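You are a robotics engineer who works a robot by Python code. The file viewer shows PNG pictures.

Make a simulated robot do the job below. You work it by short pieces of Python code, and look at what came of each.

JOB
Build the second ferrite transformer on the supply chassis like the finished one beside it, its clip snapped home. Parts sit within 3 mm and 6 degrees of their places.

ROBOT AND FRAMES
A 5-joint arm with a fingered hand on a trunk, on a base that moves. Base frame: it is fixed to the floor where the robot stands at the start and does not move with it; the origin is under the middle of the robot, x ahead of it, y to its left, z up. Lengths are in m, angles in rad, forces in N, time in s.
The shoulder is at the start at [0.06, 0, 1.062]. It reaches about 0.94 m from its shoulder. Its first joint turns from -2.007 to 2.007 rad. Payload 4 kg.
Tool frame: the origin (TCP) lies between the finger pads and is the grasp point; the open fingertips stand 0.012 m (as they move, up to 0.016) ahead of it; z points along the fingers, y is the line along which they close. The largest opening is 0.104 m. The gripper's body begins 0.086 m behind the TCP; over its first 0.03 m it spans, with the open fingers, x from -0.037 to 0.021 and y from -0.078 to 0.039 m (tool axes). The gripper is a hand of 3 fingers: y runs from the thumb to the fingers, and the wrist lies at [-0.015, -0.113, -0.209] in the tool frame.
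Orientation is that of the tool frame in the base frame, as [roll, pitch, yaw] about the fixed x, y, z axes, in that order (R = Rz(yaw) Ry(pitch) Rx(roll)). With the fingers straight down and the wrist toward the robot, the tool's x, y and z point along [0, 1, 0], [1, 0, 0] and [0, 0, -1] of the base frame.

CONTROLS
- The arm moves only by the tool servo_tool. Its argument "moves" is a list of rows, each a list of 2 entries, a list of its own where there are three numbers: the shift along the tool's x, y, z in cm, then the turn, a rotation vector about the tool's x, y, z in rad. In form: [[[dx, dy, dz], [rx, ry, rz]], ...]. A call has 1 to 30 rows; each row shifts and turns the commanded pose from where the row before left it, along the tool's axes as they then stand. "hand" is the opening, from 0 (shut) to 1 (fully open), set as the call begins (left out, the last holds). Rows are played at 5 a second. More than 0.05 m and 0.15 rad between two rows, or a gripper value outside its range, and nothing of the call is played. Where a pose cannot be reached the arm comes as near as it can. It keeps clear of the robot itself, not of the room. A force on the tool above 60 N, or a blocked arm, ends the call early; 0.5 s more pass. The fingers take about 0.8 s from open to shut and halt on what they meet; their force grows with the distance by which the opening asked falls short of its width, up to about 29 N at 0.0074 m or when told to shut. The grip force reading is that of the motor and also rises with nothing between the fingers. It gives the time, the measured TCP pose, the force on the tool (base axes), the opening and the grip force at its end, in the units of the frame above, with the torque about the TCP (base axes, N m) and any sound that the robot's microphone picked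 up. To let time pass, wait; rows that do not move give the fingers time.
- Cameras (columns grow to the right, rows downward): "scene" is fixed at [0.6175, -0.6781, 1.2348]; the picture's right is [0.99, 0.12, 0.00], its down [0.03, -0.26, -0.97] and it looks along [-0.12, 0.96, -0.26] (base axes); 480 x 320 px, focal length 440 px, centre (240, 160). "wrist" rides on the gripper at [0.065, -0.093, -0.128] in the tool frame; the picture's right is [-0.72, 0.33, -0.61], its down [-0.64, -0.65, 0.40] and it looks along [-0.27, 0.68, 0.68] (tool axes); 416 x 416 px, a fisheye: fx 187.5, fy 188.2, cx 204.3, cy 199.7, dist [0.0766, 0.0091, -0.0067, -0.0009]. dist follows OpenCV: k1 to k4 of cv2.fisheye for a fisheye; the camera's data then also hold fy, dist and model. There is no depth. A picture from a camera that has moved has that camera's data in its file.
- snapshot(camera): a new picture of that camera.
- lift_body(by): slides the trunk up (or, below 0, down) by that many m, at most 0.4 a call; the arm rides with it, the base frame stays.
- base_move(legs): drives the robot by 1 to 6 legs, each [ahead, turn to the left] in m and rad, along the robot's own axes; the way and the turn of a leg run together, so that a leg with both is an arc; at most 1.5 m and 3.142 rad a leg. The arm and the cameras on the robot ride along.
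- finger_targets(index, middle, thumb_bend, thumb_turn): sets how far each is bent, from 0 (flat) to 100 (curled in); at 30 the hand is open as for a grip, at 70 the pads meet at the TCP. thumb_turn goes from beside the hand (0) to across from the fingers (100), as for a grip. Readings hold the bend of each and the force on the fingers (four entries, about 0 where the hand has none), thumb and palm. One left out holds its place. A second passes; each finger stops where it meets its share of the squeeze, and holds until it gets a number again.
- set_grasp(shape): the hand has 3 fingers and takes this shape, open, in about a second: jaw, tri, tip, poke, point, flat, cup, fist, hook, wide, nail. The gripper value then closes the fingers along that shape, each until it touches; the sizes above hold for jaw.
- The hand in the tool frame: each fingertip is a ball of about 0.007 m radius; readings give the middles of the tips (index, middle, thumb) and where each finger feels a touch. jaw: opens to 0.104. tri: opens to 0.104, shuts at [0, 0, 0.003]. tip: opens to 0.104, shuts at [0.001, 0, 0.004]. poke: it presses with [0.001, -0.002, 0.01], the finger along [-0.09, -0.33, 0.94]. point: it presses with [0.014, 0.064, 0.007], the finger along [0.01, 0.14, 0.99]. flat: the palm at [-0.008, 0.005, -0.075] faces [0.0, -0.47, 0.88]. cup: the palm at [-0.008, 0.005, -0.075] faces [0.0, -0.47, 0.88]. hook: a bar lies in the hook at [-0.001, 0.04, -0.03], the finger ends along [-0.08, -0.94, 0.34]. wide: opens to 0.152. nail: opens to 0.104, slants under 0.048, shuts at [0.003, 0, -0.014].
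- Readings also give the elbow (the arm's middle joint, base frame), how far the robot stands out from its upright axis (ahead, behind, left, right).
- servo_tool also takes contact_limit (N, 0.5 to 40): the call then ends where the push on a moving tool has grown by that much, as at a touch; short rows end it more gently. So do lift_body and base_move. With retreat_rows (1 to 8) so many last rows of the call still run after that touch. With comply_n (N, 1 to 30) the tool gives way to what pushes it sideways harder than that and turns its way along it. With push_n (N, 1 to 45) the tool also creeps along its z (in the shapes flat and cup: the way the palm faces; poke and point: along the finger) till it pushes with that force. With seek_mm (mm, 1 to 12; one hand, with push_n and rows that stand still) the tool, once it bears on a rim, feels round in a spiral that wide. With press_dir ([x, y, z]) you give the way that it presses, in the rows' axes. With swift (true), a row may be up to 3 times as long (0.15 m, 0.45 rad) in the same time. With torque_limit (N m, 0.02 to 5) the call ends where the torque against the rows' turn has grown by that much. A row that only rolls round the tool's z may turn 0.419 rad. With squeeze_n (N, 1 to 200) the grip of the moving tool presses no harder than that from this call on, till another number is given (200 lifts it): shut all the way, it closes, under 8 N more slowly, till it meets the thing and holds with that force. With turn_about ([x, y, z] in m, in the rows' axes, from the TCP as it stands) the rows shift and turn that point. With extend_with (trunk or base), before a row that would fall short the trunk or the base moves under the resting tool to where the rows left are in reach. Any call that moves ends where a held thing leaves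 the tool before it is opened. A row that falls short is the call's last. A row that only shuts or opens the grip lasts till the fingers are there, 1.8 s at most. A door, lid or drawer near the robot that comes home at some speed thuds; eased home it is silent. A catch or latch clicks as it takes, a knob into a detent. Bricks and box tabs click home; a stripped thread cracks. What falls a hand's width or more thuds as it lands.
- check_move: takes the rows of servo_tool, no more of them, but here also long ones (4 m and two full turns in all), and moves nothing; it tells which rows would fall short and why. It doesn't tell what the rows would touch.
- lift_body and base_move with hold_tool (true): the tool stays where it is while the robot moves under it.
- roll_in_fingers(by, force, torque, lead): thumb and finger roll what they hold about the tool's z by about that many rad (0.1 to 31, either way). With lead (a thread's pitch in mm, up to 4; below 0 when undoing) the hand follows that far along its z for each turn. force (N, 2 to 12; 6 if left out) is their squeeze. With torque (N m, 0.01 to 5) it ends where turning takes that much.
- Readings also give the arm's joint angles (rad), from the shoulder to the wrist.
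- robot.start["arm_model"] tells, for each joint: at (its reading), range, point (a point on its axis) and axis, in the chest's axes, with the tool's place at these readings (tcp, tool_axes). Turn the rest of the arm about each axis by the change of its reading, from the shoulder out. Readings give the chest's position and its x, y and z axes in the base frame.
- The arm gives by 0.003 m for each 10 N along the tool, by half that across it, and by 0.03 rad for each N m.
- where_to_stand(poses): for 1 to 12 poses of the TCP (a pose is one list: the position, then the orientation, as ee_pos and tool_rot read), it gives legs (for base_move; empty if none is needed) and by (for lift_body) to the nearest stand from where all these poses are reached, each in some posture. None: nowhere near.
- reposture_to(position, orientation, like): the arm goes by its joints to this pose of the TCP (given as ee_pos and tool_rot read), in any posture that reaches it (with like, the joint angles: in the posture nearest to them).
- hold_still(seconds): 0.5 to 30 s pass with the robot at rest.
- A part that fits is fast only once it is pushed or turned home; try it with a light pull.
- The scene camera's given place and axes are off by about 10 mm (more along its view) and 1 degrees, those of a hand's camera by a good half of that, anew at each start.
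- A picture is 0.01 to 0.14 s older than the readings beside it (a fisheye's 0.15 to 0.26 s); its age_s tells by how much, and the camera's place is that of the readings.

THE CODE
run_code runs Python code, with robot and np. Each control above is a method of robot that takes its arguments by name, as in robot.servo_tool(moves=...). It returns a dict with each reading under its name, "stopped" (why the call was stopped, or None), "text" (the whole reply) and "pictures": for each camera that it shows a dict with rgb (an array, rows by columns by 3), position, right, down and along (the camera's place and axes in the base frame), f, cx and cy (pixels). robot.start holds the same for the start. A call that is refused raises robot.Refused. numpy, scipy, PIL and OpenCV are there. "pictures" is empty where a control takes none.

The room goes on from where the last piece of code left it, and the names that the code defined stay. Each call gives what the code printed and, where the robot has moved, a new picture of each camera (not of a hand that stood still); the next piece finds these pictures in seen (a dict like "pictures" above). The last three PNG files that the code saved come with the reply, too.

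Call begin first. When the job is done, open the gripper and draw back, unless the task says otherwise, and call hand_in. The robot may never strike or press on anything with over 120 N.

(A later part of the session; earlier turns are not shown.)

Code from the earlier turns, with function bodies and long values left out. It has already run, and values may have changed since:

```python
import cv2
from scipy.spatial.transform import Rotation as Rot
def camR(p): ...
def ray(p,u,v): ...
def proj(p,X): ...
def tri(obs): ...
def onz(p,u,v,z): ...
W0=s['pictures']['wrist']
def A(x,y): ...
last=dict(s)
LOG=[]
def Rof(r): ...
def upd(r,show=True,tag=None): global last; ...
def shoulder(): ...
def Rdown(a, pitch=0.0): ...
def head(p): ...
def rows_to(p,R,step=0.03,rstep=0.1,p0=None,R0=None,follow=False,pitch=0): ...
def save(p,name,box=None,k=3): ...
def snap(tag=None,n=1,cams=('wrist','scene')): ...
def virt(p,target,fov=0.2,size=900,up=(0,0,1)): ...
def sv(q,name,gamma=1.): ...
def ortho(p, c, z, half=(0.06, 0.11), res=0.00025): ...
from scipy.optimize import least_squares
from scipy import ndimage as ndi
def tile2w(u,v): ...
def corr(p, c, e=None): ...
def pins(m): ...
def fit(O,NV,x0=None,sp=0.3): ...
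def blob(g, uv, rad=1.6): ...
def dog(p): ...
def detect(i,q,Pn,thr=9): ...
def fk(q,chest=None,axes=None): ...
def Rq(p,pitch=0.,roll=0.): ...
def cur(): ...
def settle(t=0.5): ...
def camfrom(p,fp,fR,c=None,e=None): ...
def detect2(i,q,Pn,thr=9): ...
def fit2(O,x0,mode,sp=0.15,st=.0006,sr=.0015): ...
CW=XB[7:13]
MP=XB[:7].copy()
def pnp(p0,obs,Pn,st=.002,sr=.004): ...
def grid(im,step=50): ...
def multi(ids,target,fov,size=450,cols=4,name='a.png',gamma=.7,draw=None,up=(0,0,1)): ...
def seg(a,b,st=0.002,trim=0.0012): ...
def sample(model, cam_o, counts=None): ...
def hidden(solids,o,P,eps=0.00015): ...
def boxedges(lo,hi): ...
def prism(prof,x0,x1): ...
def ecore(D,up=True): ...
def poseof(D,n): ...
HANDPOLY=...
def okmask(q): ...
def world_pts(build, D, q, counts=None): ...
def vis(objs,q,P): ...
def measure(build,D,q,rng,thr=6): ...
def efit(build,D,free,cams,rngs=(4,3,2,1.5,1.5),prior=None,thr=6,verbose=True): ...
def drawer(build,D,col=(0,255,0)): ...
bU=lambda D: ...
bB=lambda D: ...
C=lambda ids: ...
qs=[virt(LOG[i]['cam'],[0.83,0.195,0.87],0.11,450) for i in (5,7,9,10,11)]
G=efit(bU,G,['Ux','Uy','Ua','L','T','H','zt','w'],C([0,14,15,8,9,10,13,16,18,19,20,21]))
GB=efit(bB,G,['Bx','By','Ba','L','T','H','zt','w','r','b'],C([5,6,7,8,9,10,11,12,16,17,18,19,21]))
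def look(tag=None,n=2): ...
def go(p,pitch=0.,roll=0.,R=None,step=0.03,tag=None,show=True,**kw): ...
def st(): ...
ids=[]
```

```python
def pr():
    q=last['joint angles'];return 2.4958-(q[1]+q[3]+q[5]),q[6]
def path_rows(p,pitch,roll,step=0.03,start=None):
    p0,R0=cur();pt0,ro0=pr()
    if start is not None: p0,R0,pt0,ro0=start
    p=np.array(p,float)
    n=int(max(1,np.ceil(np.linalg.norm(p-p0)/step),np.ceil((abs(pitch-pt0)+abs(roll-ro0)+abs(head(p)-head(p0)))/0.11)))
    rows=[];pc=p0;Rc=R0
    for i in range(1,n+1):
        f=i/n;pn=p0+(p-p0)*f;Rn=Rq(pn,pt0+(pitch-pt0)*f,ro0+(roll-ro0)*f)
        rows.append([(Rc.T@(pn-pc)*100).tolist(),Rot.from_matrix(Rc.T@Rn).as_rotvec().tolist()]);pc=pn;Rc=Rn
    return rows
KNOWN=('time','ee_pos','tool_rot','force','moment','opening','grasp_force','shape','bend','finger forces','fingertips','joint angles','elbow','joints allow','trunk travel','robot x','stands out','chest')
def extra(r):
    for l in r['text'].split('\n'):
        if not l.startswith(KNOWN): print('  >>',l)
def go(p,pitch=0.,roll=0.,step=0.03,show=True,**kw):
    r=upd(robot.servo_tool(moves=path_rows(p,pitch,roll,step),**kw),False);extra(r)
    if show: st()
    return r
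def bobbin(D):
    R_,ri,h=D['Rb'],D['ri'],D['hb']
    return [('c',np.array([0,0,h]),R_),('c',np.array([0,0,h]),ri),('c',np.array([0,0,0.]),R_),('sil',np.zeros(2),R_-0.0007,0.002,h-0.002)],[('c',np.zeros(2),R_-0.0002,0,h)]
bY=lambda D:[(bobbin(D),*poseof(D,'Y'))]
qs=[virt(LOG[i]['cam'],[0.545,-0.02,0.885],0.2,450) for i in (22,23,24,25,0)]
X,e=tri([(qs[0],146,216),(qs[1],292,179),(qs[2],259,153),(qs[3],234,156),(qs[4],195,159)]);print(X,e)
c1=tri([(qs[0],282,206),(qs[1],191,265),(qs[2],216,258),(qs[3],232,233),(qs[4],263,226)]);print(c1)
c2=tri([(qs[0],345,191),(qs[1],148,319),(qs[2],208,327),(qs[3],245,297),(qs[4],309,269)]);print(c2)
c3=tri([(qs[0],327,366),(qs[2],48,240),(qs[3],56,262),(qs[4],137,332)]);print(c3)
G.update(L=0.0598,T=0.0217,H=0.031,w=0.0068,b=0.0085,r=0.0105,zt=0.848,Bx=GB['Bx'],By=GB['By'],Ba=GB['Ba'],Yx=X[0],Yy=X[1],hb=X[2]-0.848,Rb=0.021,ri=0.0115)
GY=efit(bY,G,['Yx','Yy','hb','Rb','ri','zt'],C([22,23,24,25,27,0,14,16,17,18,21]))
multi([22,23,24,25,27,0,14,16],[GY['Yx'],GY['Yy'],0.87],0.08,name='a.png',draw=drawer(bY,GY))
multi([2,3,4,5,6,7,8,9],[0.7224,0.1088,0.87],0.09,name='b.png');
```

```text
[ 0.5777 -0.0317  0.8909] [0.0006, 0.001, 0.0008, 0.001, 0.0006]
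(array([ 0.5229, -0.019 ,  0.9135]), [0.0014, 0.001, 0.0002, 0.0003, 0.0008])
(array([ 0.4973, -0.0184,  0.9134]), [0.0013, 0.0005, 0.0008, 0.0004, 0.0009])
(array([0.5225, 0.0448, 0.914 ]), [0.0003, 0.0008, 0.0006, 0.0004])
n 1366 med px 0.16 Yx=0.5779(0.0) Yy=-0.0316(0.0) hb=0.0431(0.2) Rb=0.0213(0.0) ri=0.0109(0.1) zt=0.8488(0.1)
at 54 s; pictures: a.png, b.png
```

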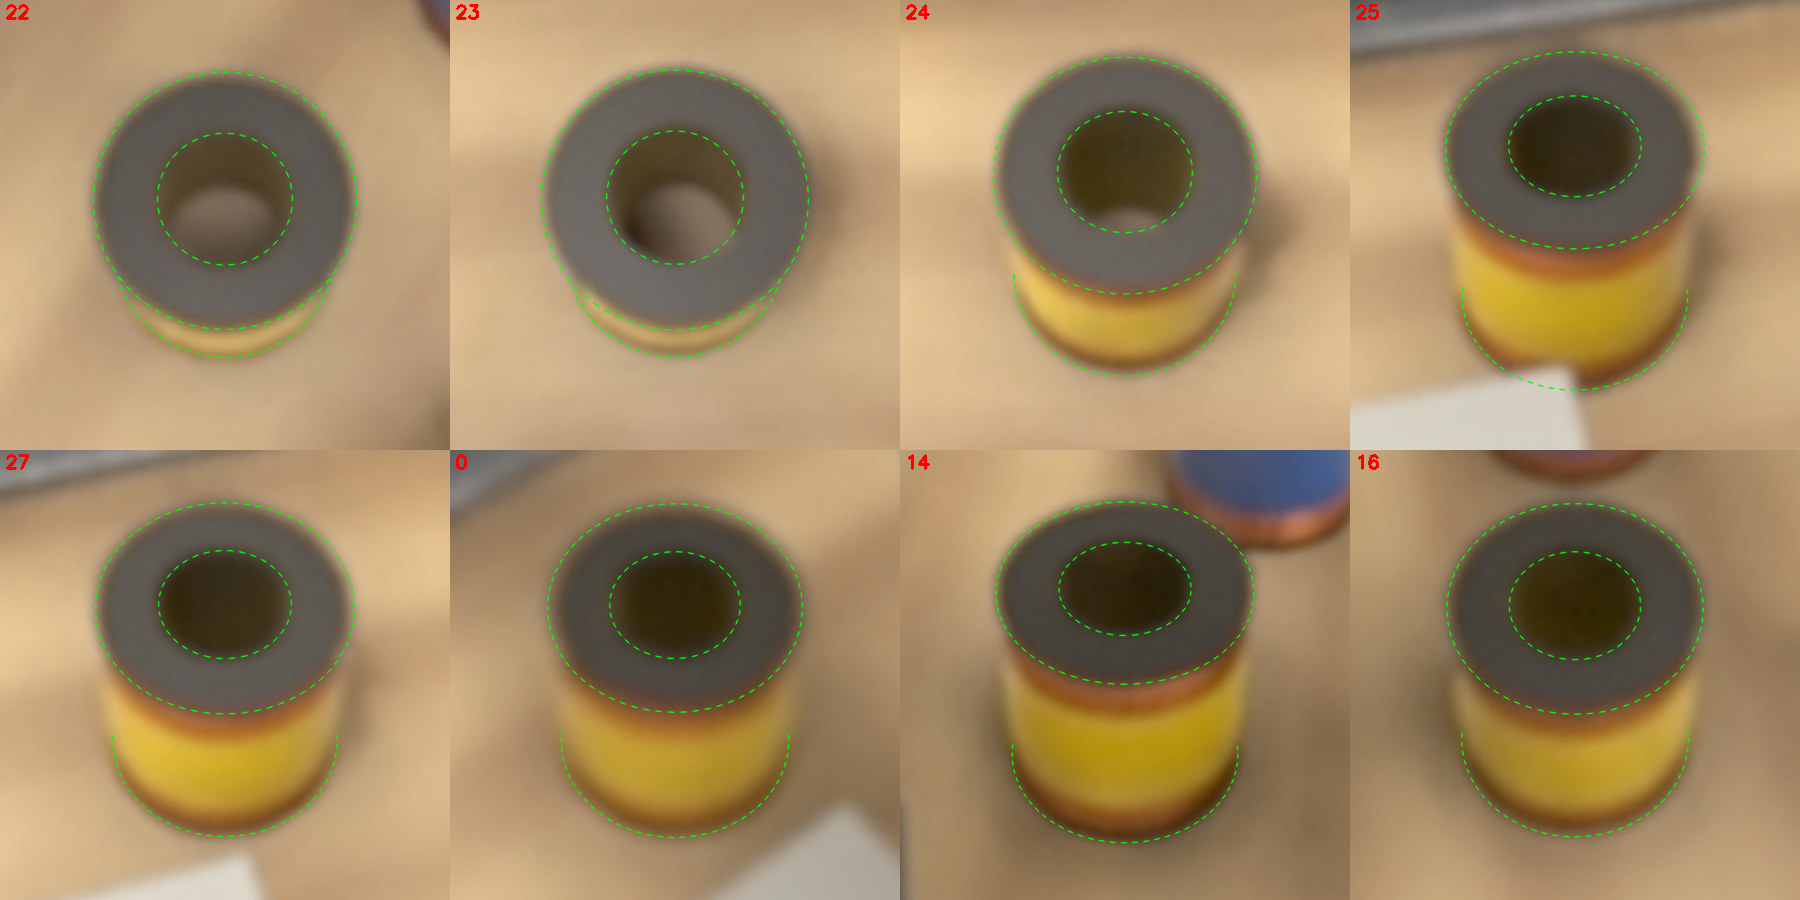

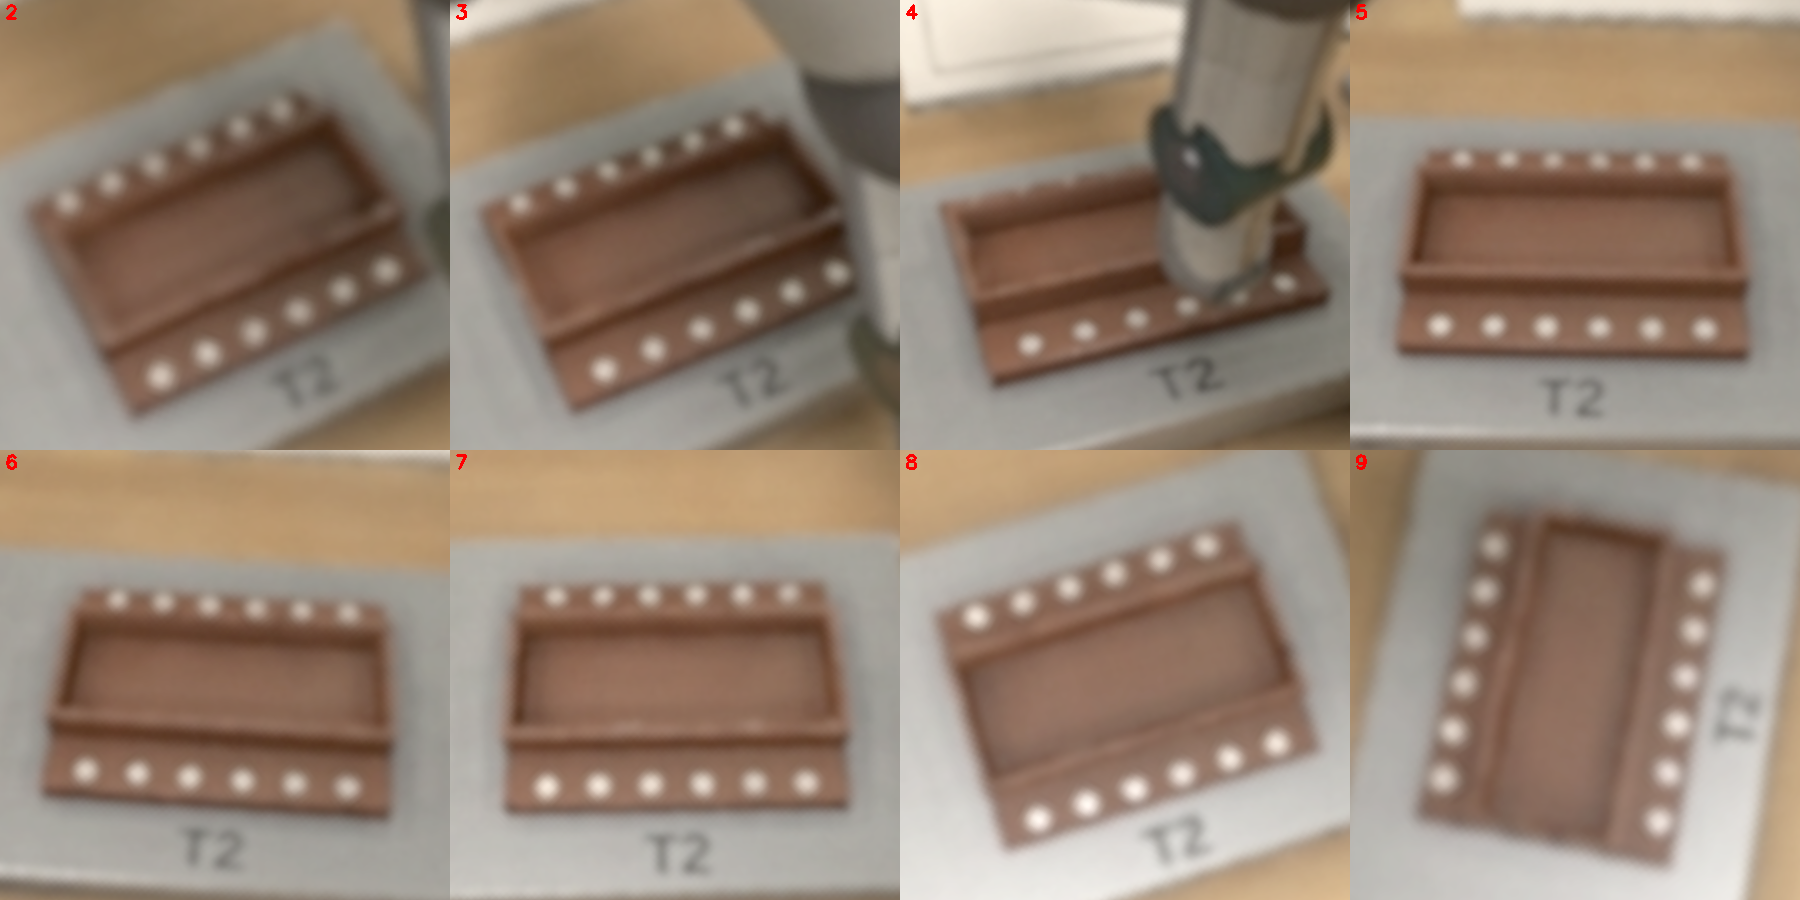

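```python
def socket(D):
    bx,by,z0,z1,ox,ix,iy,z2=D['sbx'],D['sby'],D['sz0'],D['sz1'],D['sox'],D['six'],D['siy'],D['sz2']
    zf=D['szf']
    prof=[(-bx,z0),(bx,z0),(bx,z1),(ox,z1),(ox,z2),(-ox,z2),(-ox,z1),(-bx,z1)]
    E=[]
    for i,(x,z) in enumerate(prof):
        x2,z2_=prof[(i+1)%8];E+=[seg([x,-by,z],[x2,-by,z2_]),seg([x,by,z],[x2,by,z2_]),seg([x,-by,z],[x,by,z])]
    E+=boxedges([-ix,-iy,zf],[ix,iy,z2])
    A_=np.array
    So=[('b',A_([-bx,-by,z0]),A_([bx,by,min(z1,zf)])),('b',A_([-ox,-by,z0]),A_([-ix,by,z2])),('b',A_([ox,-by,z0]),A_([ix,by,z2])),('b',A_([-ox,-by,z0]),A_([ox,-iy,z2])),('b',A_([-ox,by,z0]),A_([ox,iy,z2]))]
    return E,So
G.update(Yx=GY['Yx'],Yy=GY['Yy'],hb=0.0437,Rb=0.0213,ri=0.0112)
G.update(Sx=MP[0],Sy=MP[1],Sz=0,Sa=MP[3],sbx=0.0265,sby=0.0335,sz0=0.860,sz1=0.865,szf=0.865,sox=0.0145,six=0.0118,siy=0.031,sz2=0.872)
bS=lambda D:[(socket(D),*poseof(D,'S'))]
GS=efit(bS,G,['Sx','Sy','Sa','sbx','sby','sz0','sz1','sox','six','siy','sz2'],C([2,3,5,6,7,8,9,14,16,17,18,19,20,21]),rngs=(2,2,1.5,1.5,1),thr=3)
multi([2,3,5,6,7,8],[0.7224,0.1088,0.87],0.085,size=600,cols=3,name='a.png',draw=drawer(bS,GS));
def cliptop(D):
    t,l,h=D['cw']/2,D['cl']/2,D['ch']
    E=[seg([-t,-l,h],[t,-l,h]),seg([-t,l,h],[t,l,h]),seg([-t,-l,h],[-t,l,h]),seg([t,-l,h],[t,l,h])]
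    return E,[('b',np.array([-t,-l,h-0.0008]),np.array([t,l,h]))]
G.update(Cx=0.5099,Cy=0.0132,Ca=0.0,cw=0.0256,cl=0.064,ch=0.0657,Fx=MP[0]+0.0017,Fy=MP[1]+0.104,Fa=MP[3],Fz=0.862)
bC=lambda D:[(cliptop(D),*poseof(D,'C'))];bF=lambda D:[(cliptop(D),*poseof(D,'F'))]
GC=efit(bC,G,['Cx','Cy','Ca','cw','cl','ch'],C([22,23,24,25,26,27,0,16,17]))
G.update({k:GC[k] for k in ['Cx','Cy','Ca','cw','cl','ch']})
GF=efit(bF,G,['Fx','Fy','Fa','cw','cl','Fz'],C([2,3,4,6,7,8,9,10,11,12,16,17,18,21]))
multi([22,24,25,27,16,17,0,14],[0.51,0.013,0.885],0.11,name='b.png',draw=drawer(bC,GC))
multi([3,4,7,8,9,11,12,17],[0.724,0.213,0.90],0.11,name='c.png',draw=drawer(bF,GF));
```

```text
n 3375 med px 0.14 Sx=0.7219(0.1) Sy=0.1089(0.0) Sa=-0.0140(0.9) sbx=0.0248(0.0) sby=0.0332(0.0) sz0=0.8595(0.1) sz1=0.8670(0.1) sox=0.0151(0.0) six=0.0121(0.0) siy=0.0321(0.0) sz2=0.8734(0.1)
n 656 med px 0.19 Cx=0.5103(0.0) Cy=0.0136(0.0) Ca=-0.0070(1.1) cw=0.0265(0.0) cl=0.0641(0.1) ch=0.0654(0.1)
n 1094 med px 0.11 Fx=0.7243(0.0) Fy=0.2128(0.0) Fa=-0.0171(1.1) cw=0.0269(0.0) cl=0.0644(0.1) Fz=0.8637(0.0)
at 54 s; pictures: a.png, b.png, c.png
```

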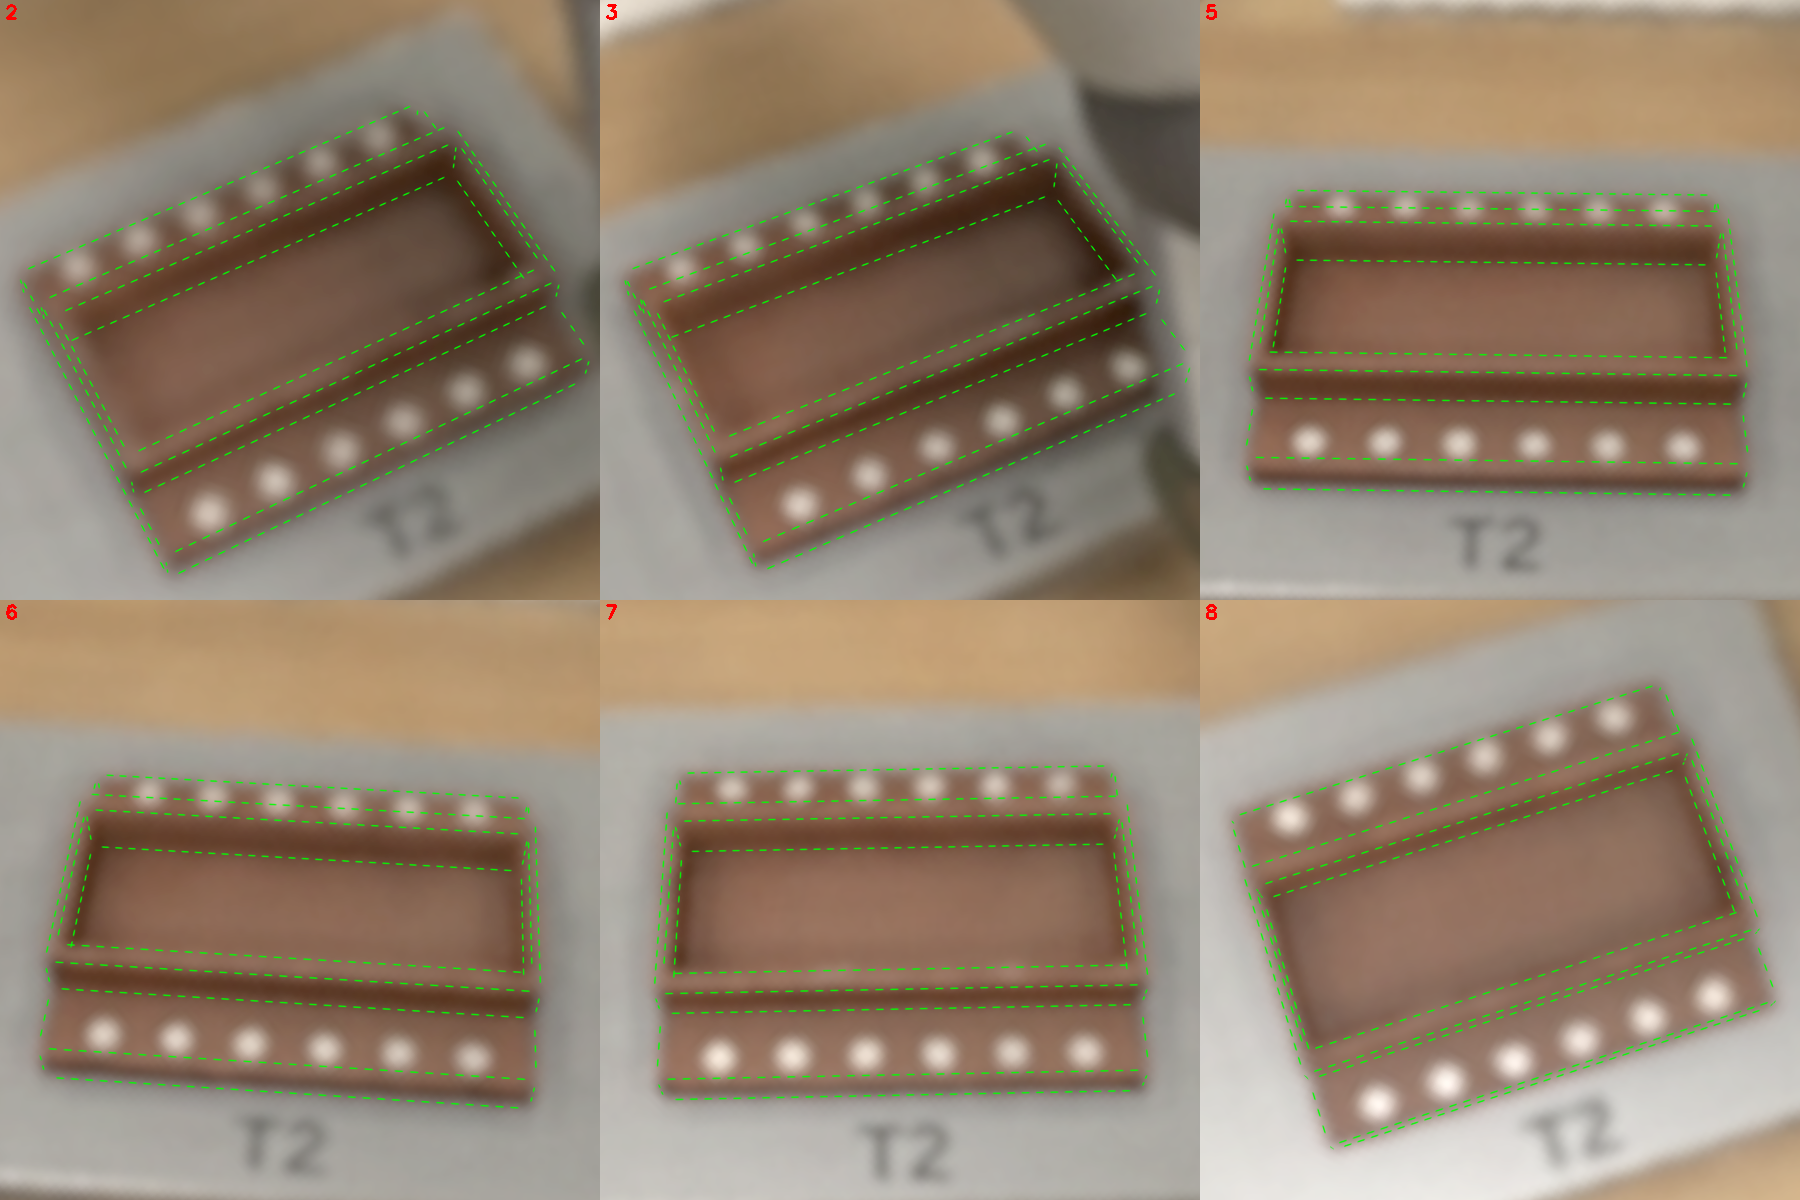

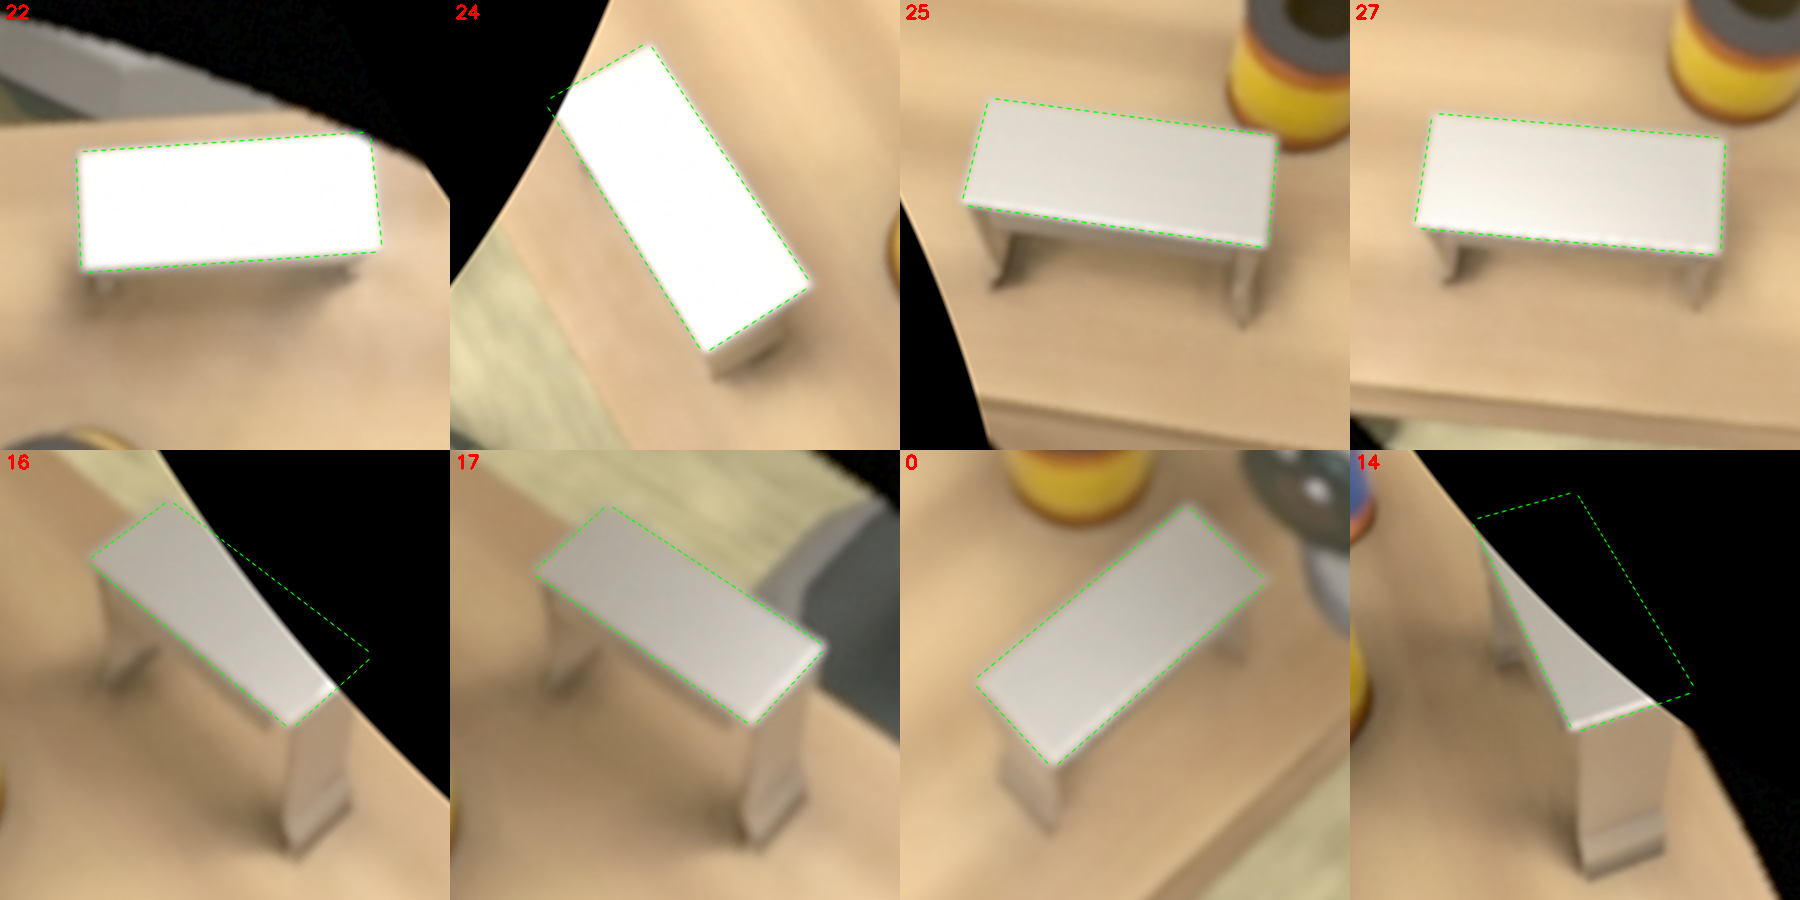

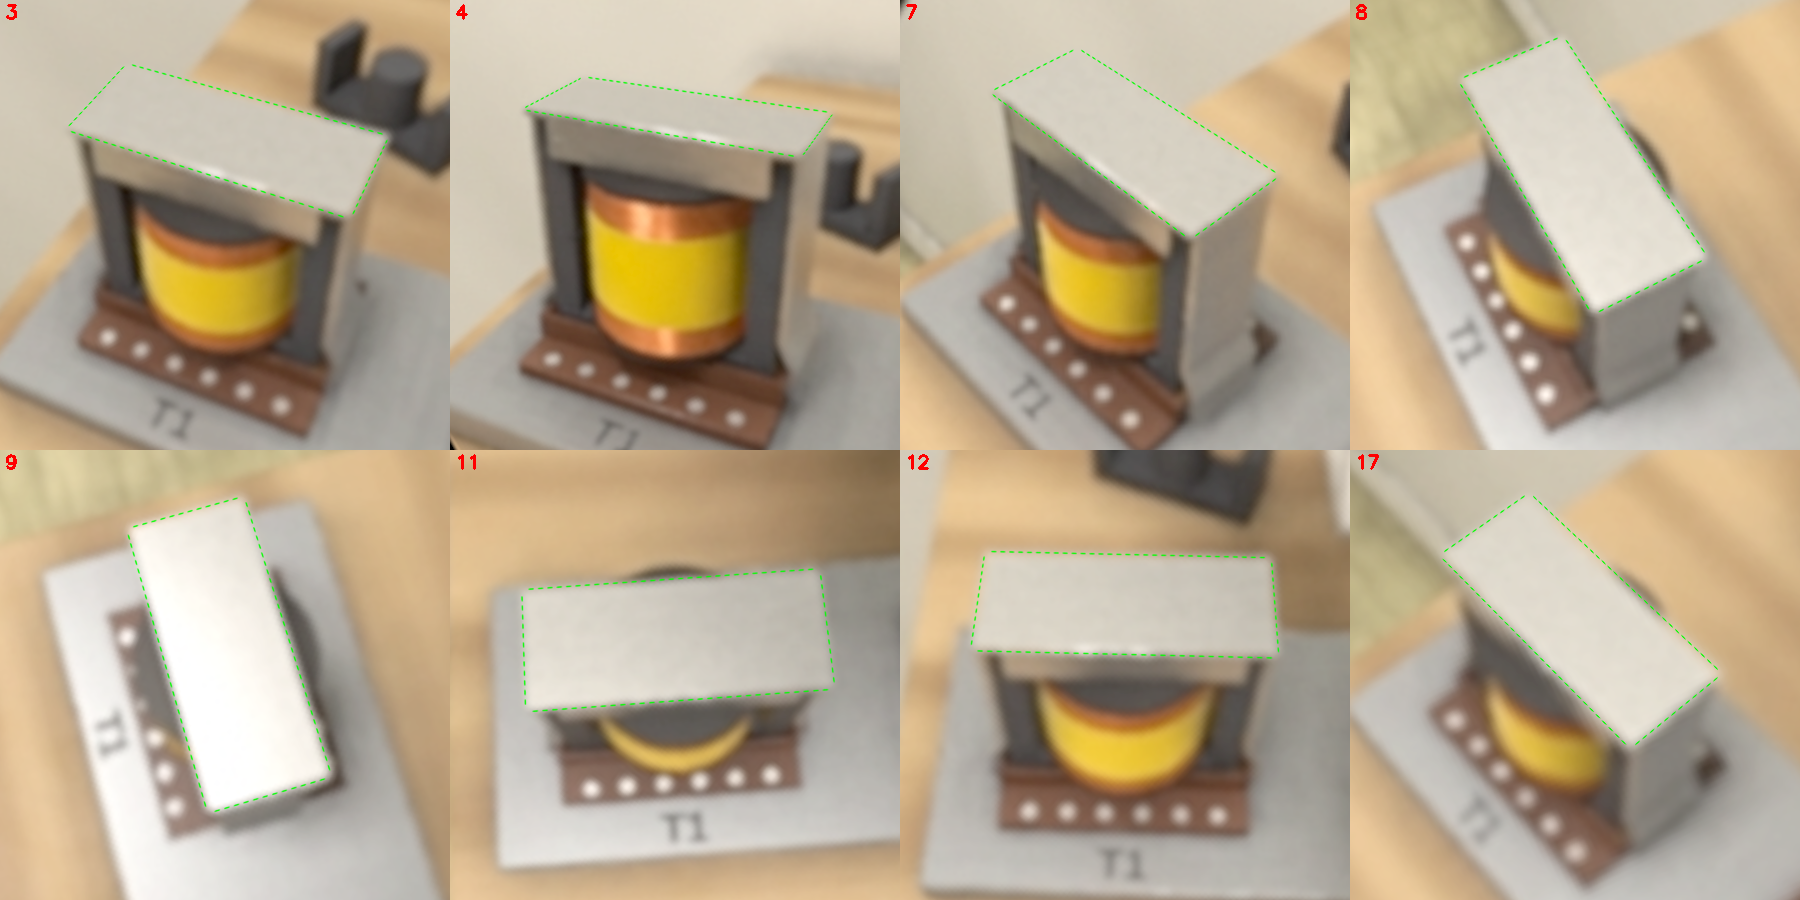

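```python
G.update({k:GS[k] for k in ['sbx','sby','sz0','sox','six','siy','sz2']});G.update(sz1=0.8655,Sx=0.7223,Sy=0.1088,Sa=-0.0165,Fx=GF['Fx'],Fy=GF['Fy'],Fa=GF['Fa'],Fz=GF['Fz'])
def w2(D,n,pt): p,R=poseof(D,n);return p+R@np.array(pt)
Sc=LOG[0]['pics']['scene']
def Bp(x,y): return (x+.5)/3-.5,(y+.5)/3-.5
pts=[(w2(G,'Y',[0,0,G['hb']]),A(423,520)),(w2(G,'C',[-.013,-.032,G['ch']]),A(181,428)),(w2(G,'C',[.013,-.032,G['ch']]),A(261,431)),(w2(G,'C',[.013,.032,G['ch']]),A(286,352)),(w2(G,'C',[-.013,.032,G['ch']]),A(214,350)),
(w2(G,'F',[-.013,-.032,G['ch']]),A(786,204)),(w2(G,'F',[.013,-.032,G['ch']]),A(855,205)),(w2(G,'F',[.013,.032,G['ch']]),A(839,152)),(w2(G,'F',[-.013,.032,G['ch']]),A(777,151)),
(w2(G,'U',[-.011,-.03,0]),A(515,432)),(w2(G,'U',[.011,-.03,0]),A(568,425)),(w2(G,'U',[.011,.03,.031]),A(503,300)),(w2(G,'U',[-.011,.03,.031]),A(455,306)),(w2(G,'B',[-.011,-.03,0]),A(1053,408)),(w2(G,'B',[.011,.03,.031]),A(1139,298)),
(w2(G,'S',[-.025,-.0333,.860]),A(765,472)),(w2(G,'S',[.025,-.0333,.860]),A(908,480))]
def res(c): return np.r_[(proj(corr(Sc,c),np.array([p for p,_ in pts]))-np.array([u for _,u in pts])).ravel()/.4,c/np.array([.01,.01,.03,.02,.02,.02])]
r=least_squares(res,np.zeros(6),x_scale=1e-3,loss='soft_l1');CS=r.x;print(CS,(r.fun[:-6]*.4).round(1))
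SC=corr(Sc,CS)
for i in (16,17,9,7):
    pass
ims=[cv2.resize(LOG[i]['cam']['rgb'][0:250,100:400],None,fx=3,fy=3,interpolation=cv2.INTER_CUBIC) for i in (16,17,9,7)]
sv(np.vstack([np.hstack(ims[:2]),np.hstack(ims[2:])]),'a.png')
```

```text
[ 0.0013  0.0005  0.0036  0.0066 -0.0014  0.0053] [ 0.  -0.2  0.1 -0.1 -0.3  0.1 -0.   0.1 -0.  -0.2  0.4 -0.7 -0.2 -0.3 -0.1  0.1  0.  -0.1  0.8  0.6  0.2  0.1 -0.1 -0.2  0.   0.2 -0.9  0.1  0.
 -0.2  0.2  0.5 -0.4  0.5]
at 54 s; pictures: a.png
```

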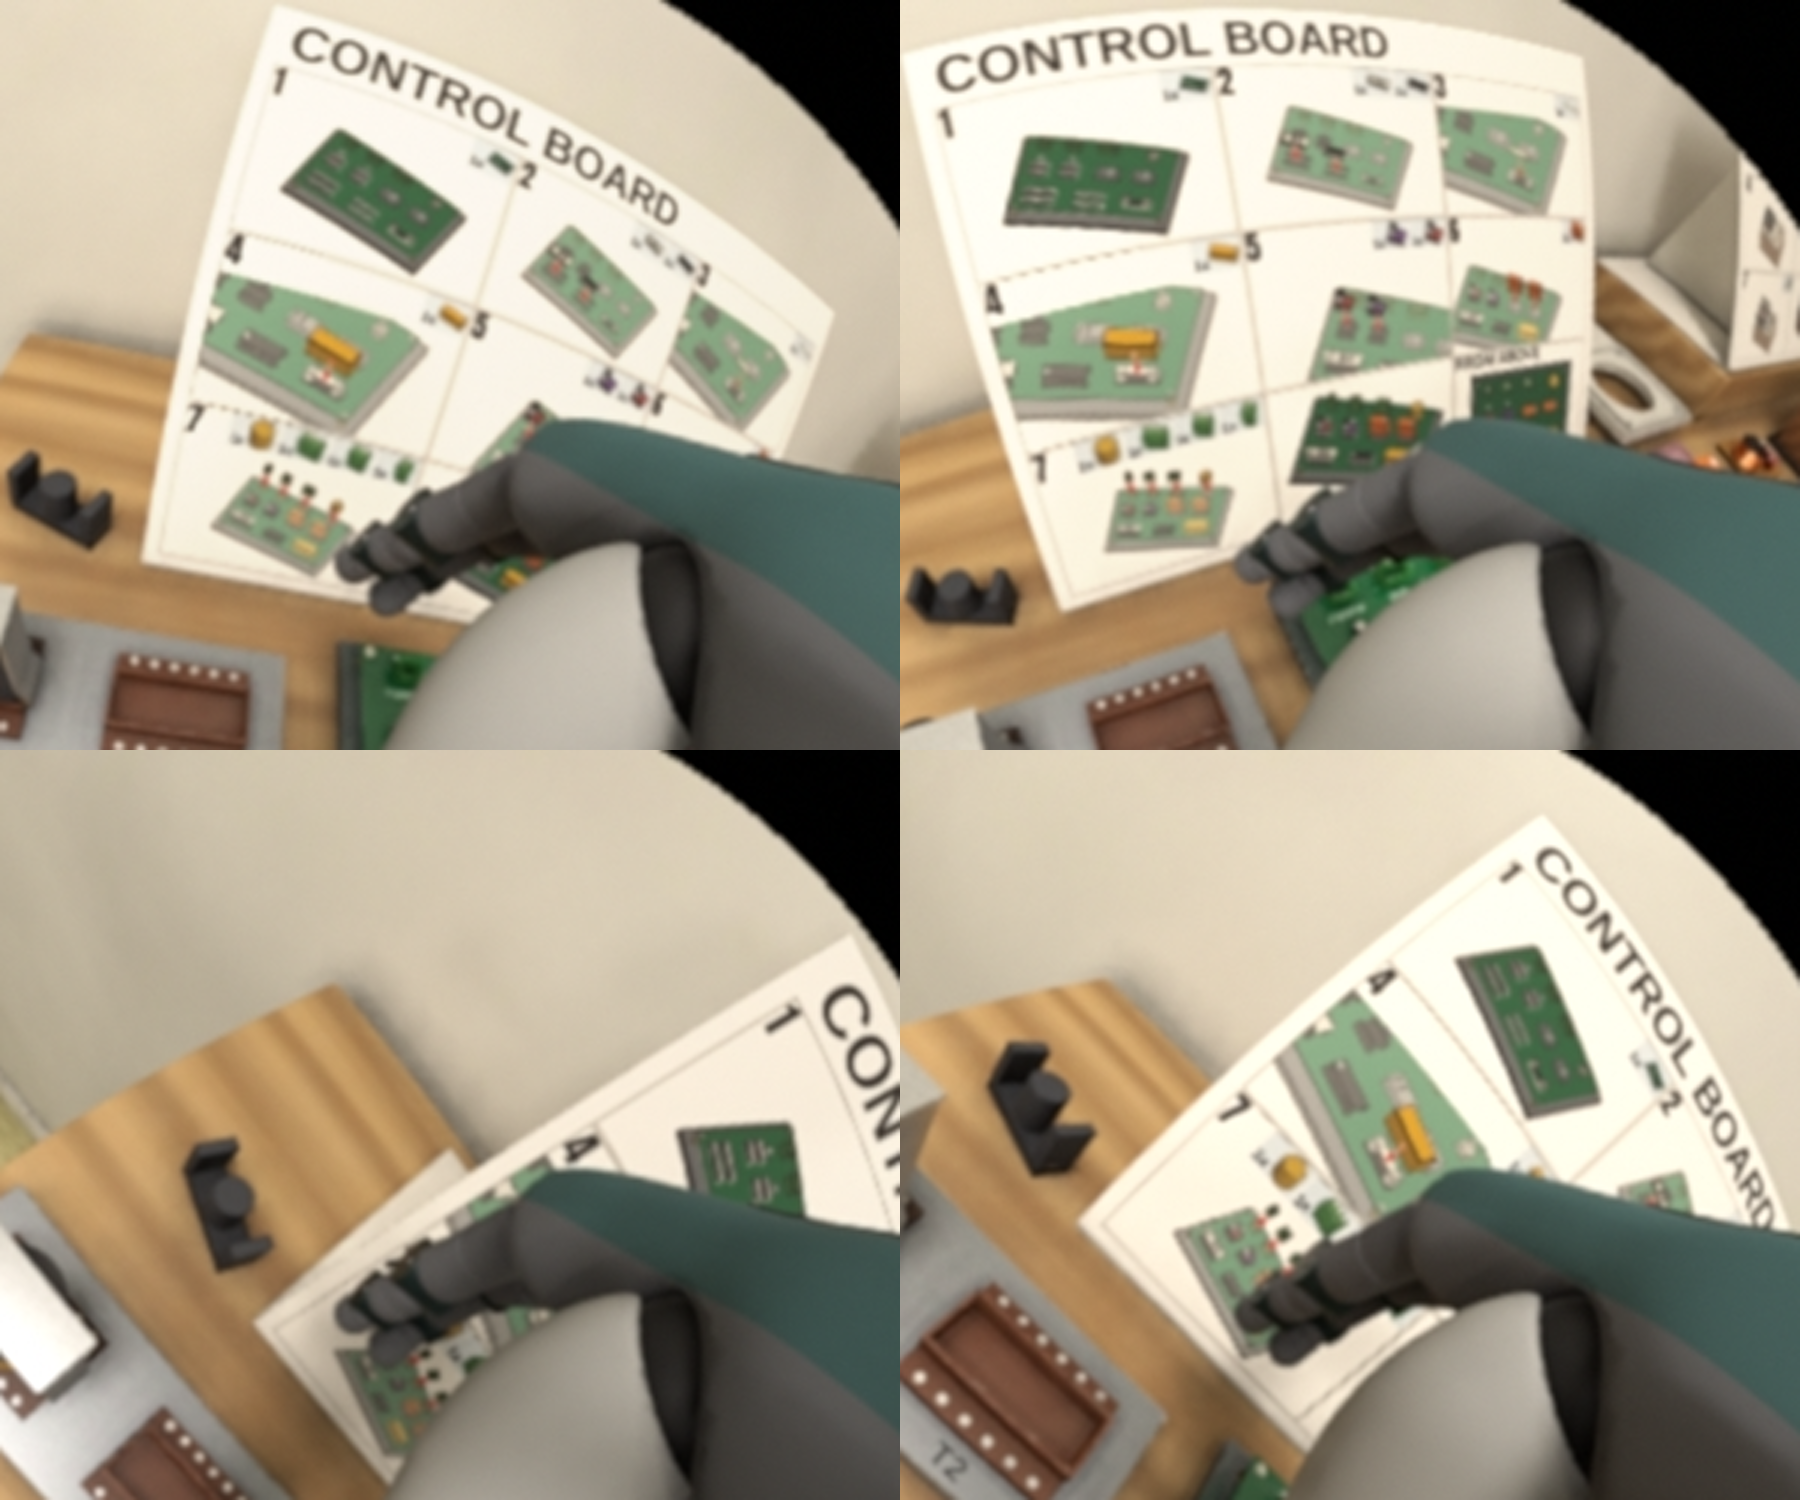

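```python
def Q(i,x,y): return (LOG[i]['cam'],100+((x%900)+.5)/3-.5,((y%750)+.5)/3-.5)
print('poster bottom',tri([Q(16,141,562),Q(17,1061,612),Q(9,254,1322),Q(7,1077,1221)]))
print('poster top',tri([Q(16,276,4),Q(9,851,934),Q(7,1544,813)]))
print('table far corner',tri([Q(16,28,333),Q(9,337,983),Q(7,1106,979)]))
print('table near corner',onz(SC,*Bp(690,642),0.848),onz(SC,*Bp(557,959),0.848))
W0c=corr(W0,CW)
print('leg foot',onz(W0c,330/3,815/3,0),'base rim',[onz(W0c,u/3,v/3,0.25) for u,v in((85,885),(185,905),(260,965),(308,1060),(305,1140))])
print('corner leg',tri([(SC,*Bp(690,642)),(W0c,537/3,650/3)]))
```

```text
poster bottom (array([0.8134, 0.1402, 0.8525]), [0.0003, 0.0004, 0.0006, 0.0001])
poster top (array([0.963 , 0.1372, 1.1138]), [0.0003, 0.0003, 0.0005])
table far corner (array([1.0288, 0.2785, 0.8427]), [0.0008, 0.0005, 0.0003])
table near corner [0.4754 0.2848 0.848 ] [ 0.4703 -0.1302  0.848 ]
leg foot [0.5    0.2448 0.    ] base rim [array([0.0992, 0.2659, 0.25  ]), array([0.2146, 0.1996, 0.25  ]), array([0.2752, 0.0889, 0.25  ]), array([ 0.275 , -0.0575,  0.25  ]), array([ 0.2153, -0.1569,  0.25  ])]
corner leg (array([0.4759, 0.2839, 0.8487]), [0.0005, 0.0005])
at 54 s; pictures: none, as the robot has not moved
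```

```python
print('desk foot',onz(SC,*Bp(322,922),0),onz(SC,*Bp(0,895),0),'small table',tri([(SC,*Bp(855,425)),(W0c,385/3,85/3)]))
Z=[[[0,0,0],[0,0,0]]]
def hand(v,n=3,**kw):
    r=upd(robot.servo_tool(moves=Z*n,hand=v,**kw),False);extra(r)
    print('open',r['opening'],'g',r['grasp_force'],'tips',r['fingertips'],'bend',r['bend'],'ff',r['finger forces'],'F',r['force']);return r
go([0.50,0.10,1.02])
ims=[];ims2=[]
for v in (0.6,0.42,0.3,0.2):
    hand(v);i=look();ims.append(LOG[i]['cam']['rgb'][150:350,130:330]);q=dict(SC);q['rgb']=LOG[i]['pics']['scene']['rgb'];ims2.append(virt(q,cur()[0]+[-.02,0,.05],0.22,400)['rgb'])
sv(np.vstack([cv2.resize(np.hstack(ims),None,fx=2,fy=2,interpolation=cv2.INTER_CUBIC),np.hstack(ims2)]),'a.png',.7)
```

```text
desk foot [-0.259   1.1222  0.    ] [-0.8325  1.1367  0.    ] small table (array([0.5831, 1.0772, 0.8434]), [0.0095, 0.0095])
fk [0.5006 0.0999 1.0205] ee [0.5003 0.1002 1.0214] yaw 10.79 z [-0.0004  0.0011] F [-0.1, 1.0, 0.2] open 0.1039 g 0.0 stop None
  >> mean force: [-0.02, 0.17, -0.17]
open 0.0628 g 0.0 tips [[0.0057, 0.0381, 0.0041], [-0.0111, 0.0384, 0.0043], [0.0006, -0.0393, 0.0032]] bend [46.0, 46.0, 46.0, 99.0] ff [0.0, 0.0, 0.0, 0.0, 0.0, 0.0] F [0.6, -0.3, 0.6]
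snap # 29
  >> mean force: [-0.03, 0.04, -0.09]
open 0.0425 g 0.0 tips [[0.0059, 0.0277, 0.0038], [-0.0113, 0.0292, 0.0033], [0.0001, -0.0285, 0.0026]] bend [54.0, 53.0, 55.0, 100.0] ff [0.0, 0.0, 0.1, 0.1, 0.0, 0.0] F [0.2, 1.0, 0.0]
snap # 30
  >> mean force: [0.08, -0.04, -0.22]
open 0.03 g 0.1 tips [[0.0065, 0.0233, 0.0041], [-0.0108, 0.0227, 0.0043], [0.0005, -0.0228, 0.0032]] bend [58.0, 58.0, 59.0, 100.0] ff [0.1, 0.0, 0.0, 0.0, 0.0, 0.0] F [0.8, 0.2, 0.0]
snap # 31
  >> mean force: [-0.14, 0.08, -0.03]
open 0.019 g 0.1 tips [[0.0062, 0.0177, 0.0042], [-0.011, 0.0164, 0.0046], [0.0001, -0.0172, 0.0024]] bend [63.0, 62.0, 63.0, 100.0] ff [0.1, 0.0, 0.0, 0.1, 0.0, 0.0] F [-0.5, -0.8, 0.6]
snap # 32
at 63 s; pictures: scene, wrist, a.png
```

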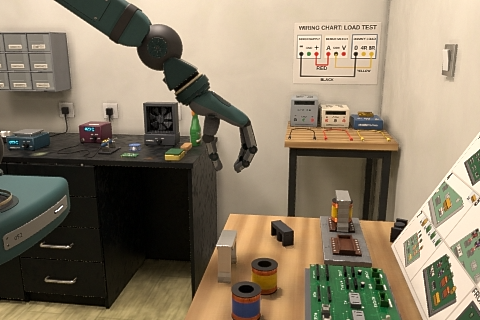

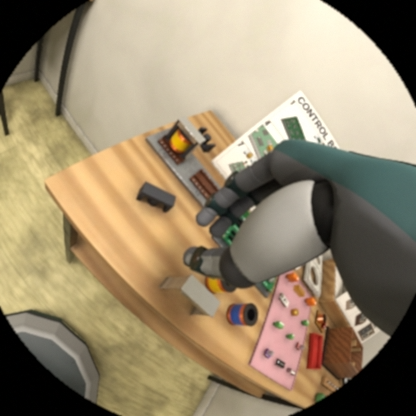

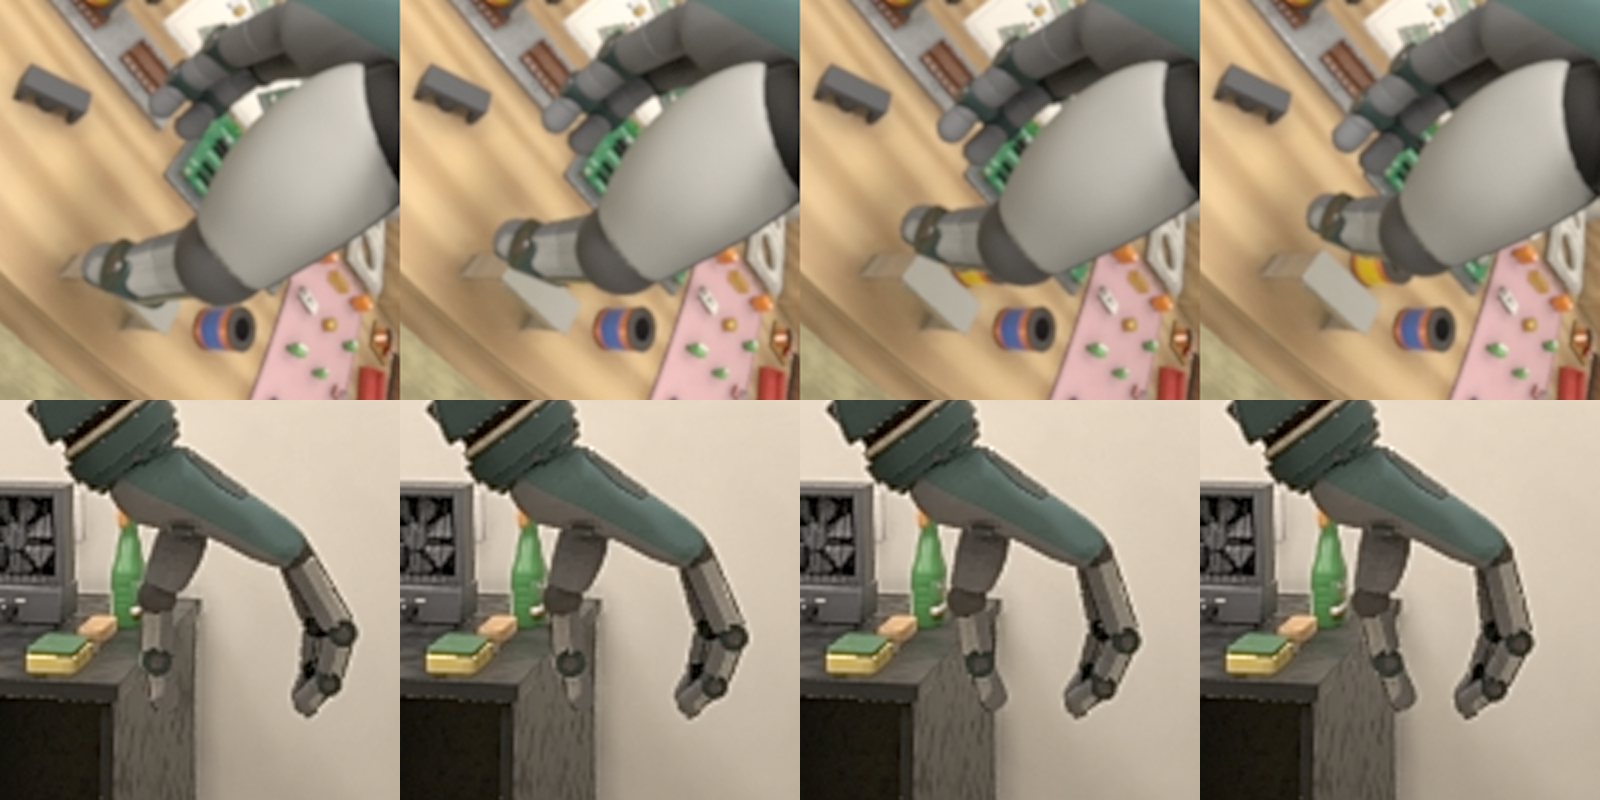

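```python
hand(0.42)
go([0.44,0.0,1.10]);go([0.36,-0.2,1.12]);i1=look()
go([0.2,-0.34,1.12]);go([0.02,-0.38,1.12]);i2=look()
sv(np.hstack([cv2.resize(LOG[i]['cam']['rgb'],None,fx=2,fy=2,interpolation=cv2.INTER_CUBIC) for i in(i1,i2)]),'a.png')
```

```text
>> mean force: [0.1, -0.18, 0.05]
open 0.0424 g 0.0 tips [[0.006, 0.0283, 0.0034], [-0.0109, 0.0287, 0.0035], [-0.0002, -0.0297, 0.0031]] bend [53.0, 53.0, 54.0, 100.0] ff [0.1, 0.0, 0.0, 0.1, 0.0, 0.0] F [-0.5, 0.1, -0.3]
  >> out of reach, approached as far as the arm can: row 5 (row 5: joint 2 at its end (1 is at the shoulder); short by 0.018 m and 0.035 rad)
fk [0.4493 0.0137 1.0891] ee [0.4481 0.0137 1.0895] yaw -0.27 z [0.0048 0.0012] F [-0.2, 0.2, -0.3] open 0.0424 g 0.0 stop None
  >> out of reach, approached as far as the arm can: row 1 (row 1: joint 2 at its end (1 is at the shoulder); short by 0.027 m and 0.07 rad)
fk [0.4482 0.0109 1.0888] ee [0.4482 0.0115 1.0896] yaw -0.67 z [-0.0052  0.0014] F [0.5, 0.6, -0.5] open 0.0424 g 0.0 stop None
snap # 33
  >> out of reach, approached as far as the arm can: row 1 (row 1: joint 2 at its end (1 is at the shoulder); short by 0.027 m and 0.052 rad)
fk [0.4489 0.0085 1.0889] ee [0.4492 0.0085 1.0894] yaw -0.78 z [-0.0052 -0.0017] F [0.4, 0.4, -0.1] open 0.0424 g 0.0 stop None
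  >> out of reach, approached as far as the arm can: row 1 (row 1: joint 2 at its end (1 is at the shoulder); short by 0.027 m and 0.052 rad)
fk [0.4482 0.0066 1.0888] ee [0.4468 0.0078 1.089 ] yaw -1.21 z [-0.0051  0.0002] F [0.3, -0.2, 0.5] open 0.0424 g 0.0 stop None
snap # 34
at 68 s; pictures: scene, wrist, a.png
```

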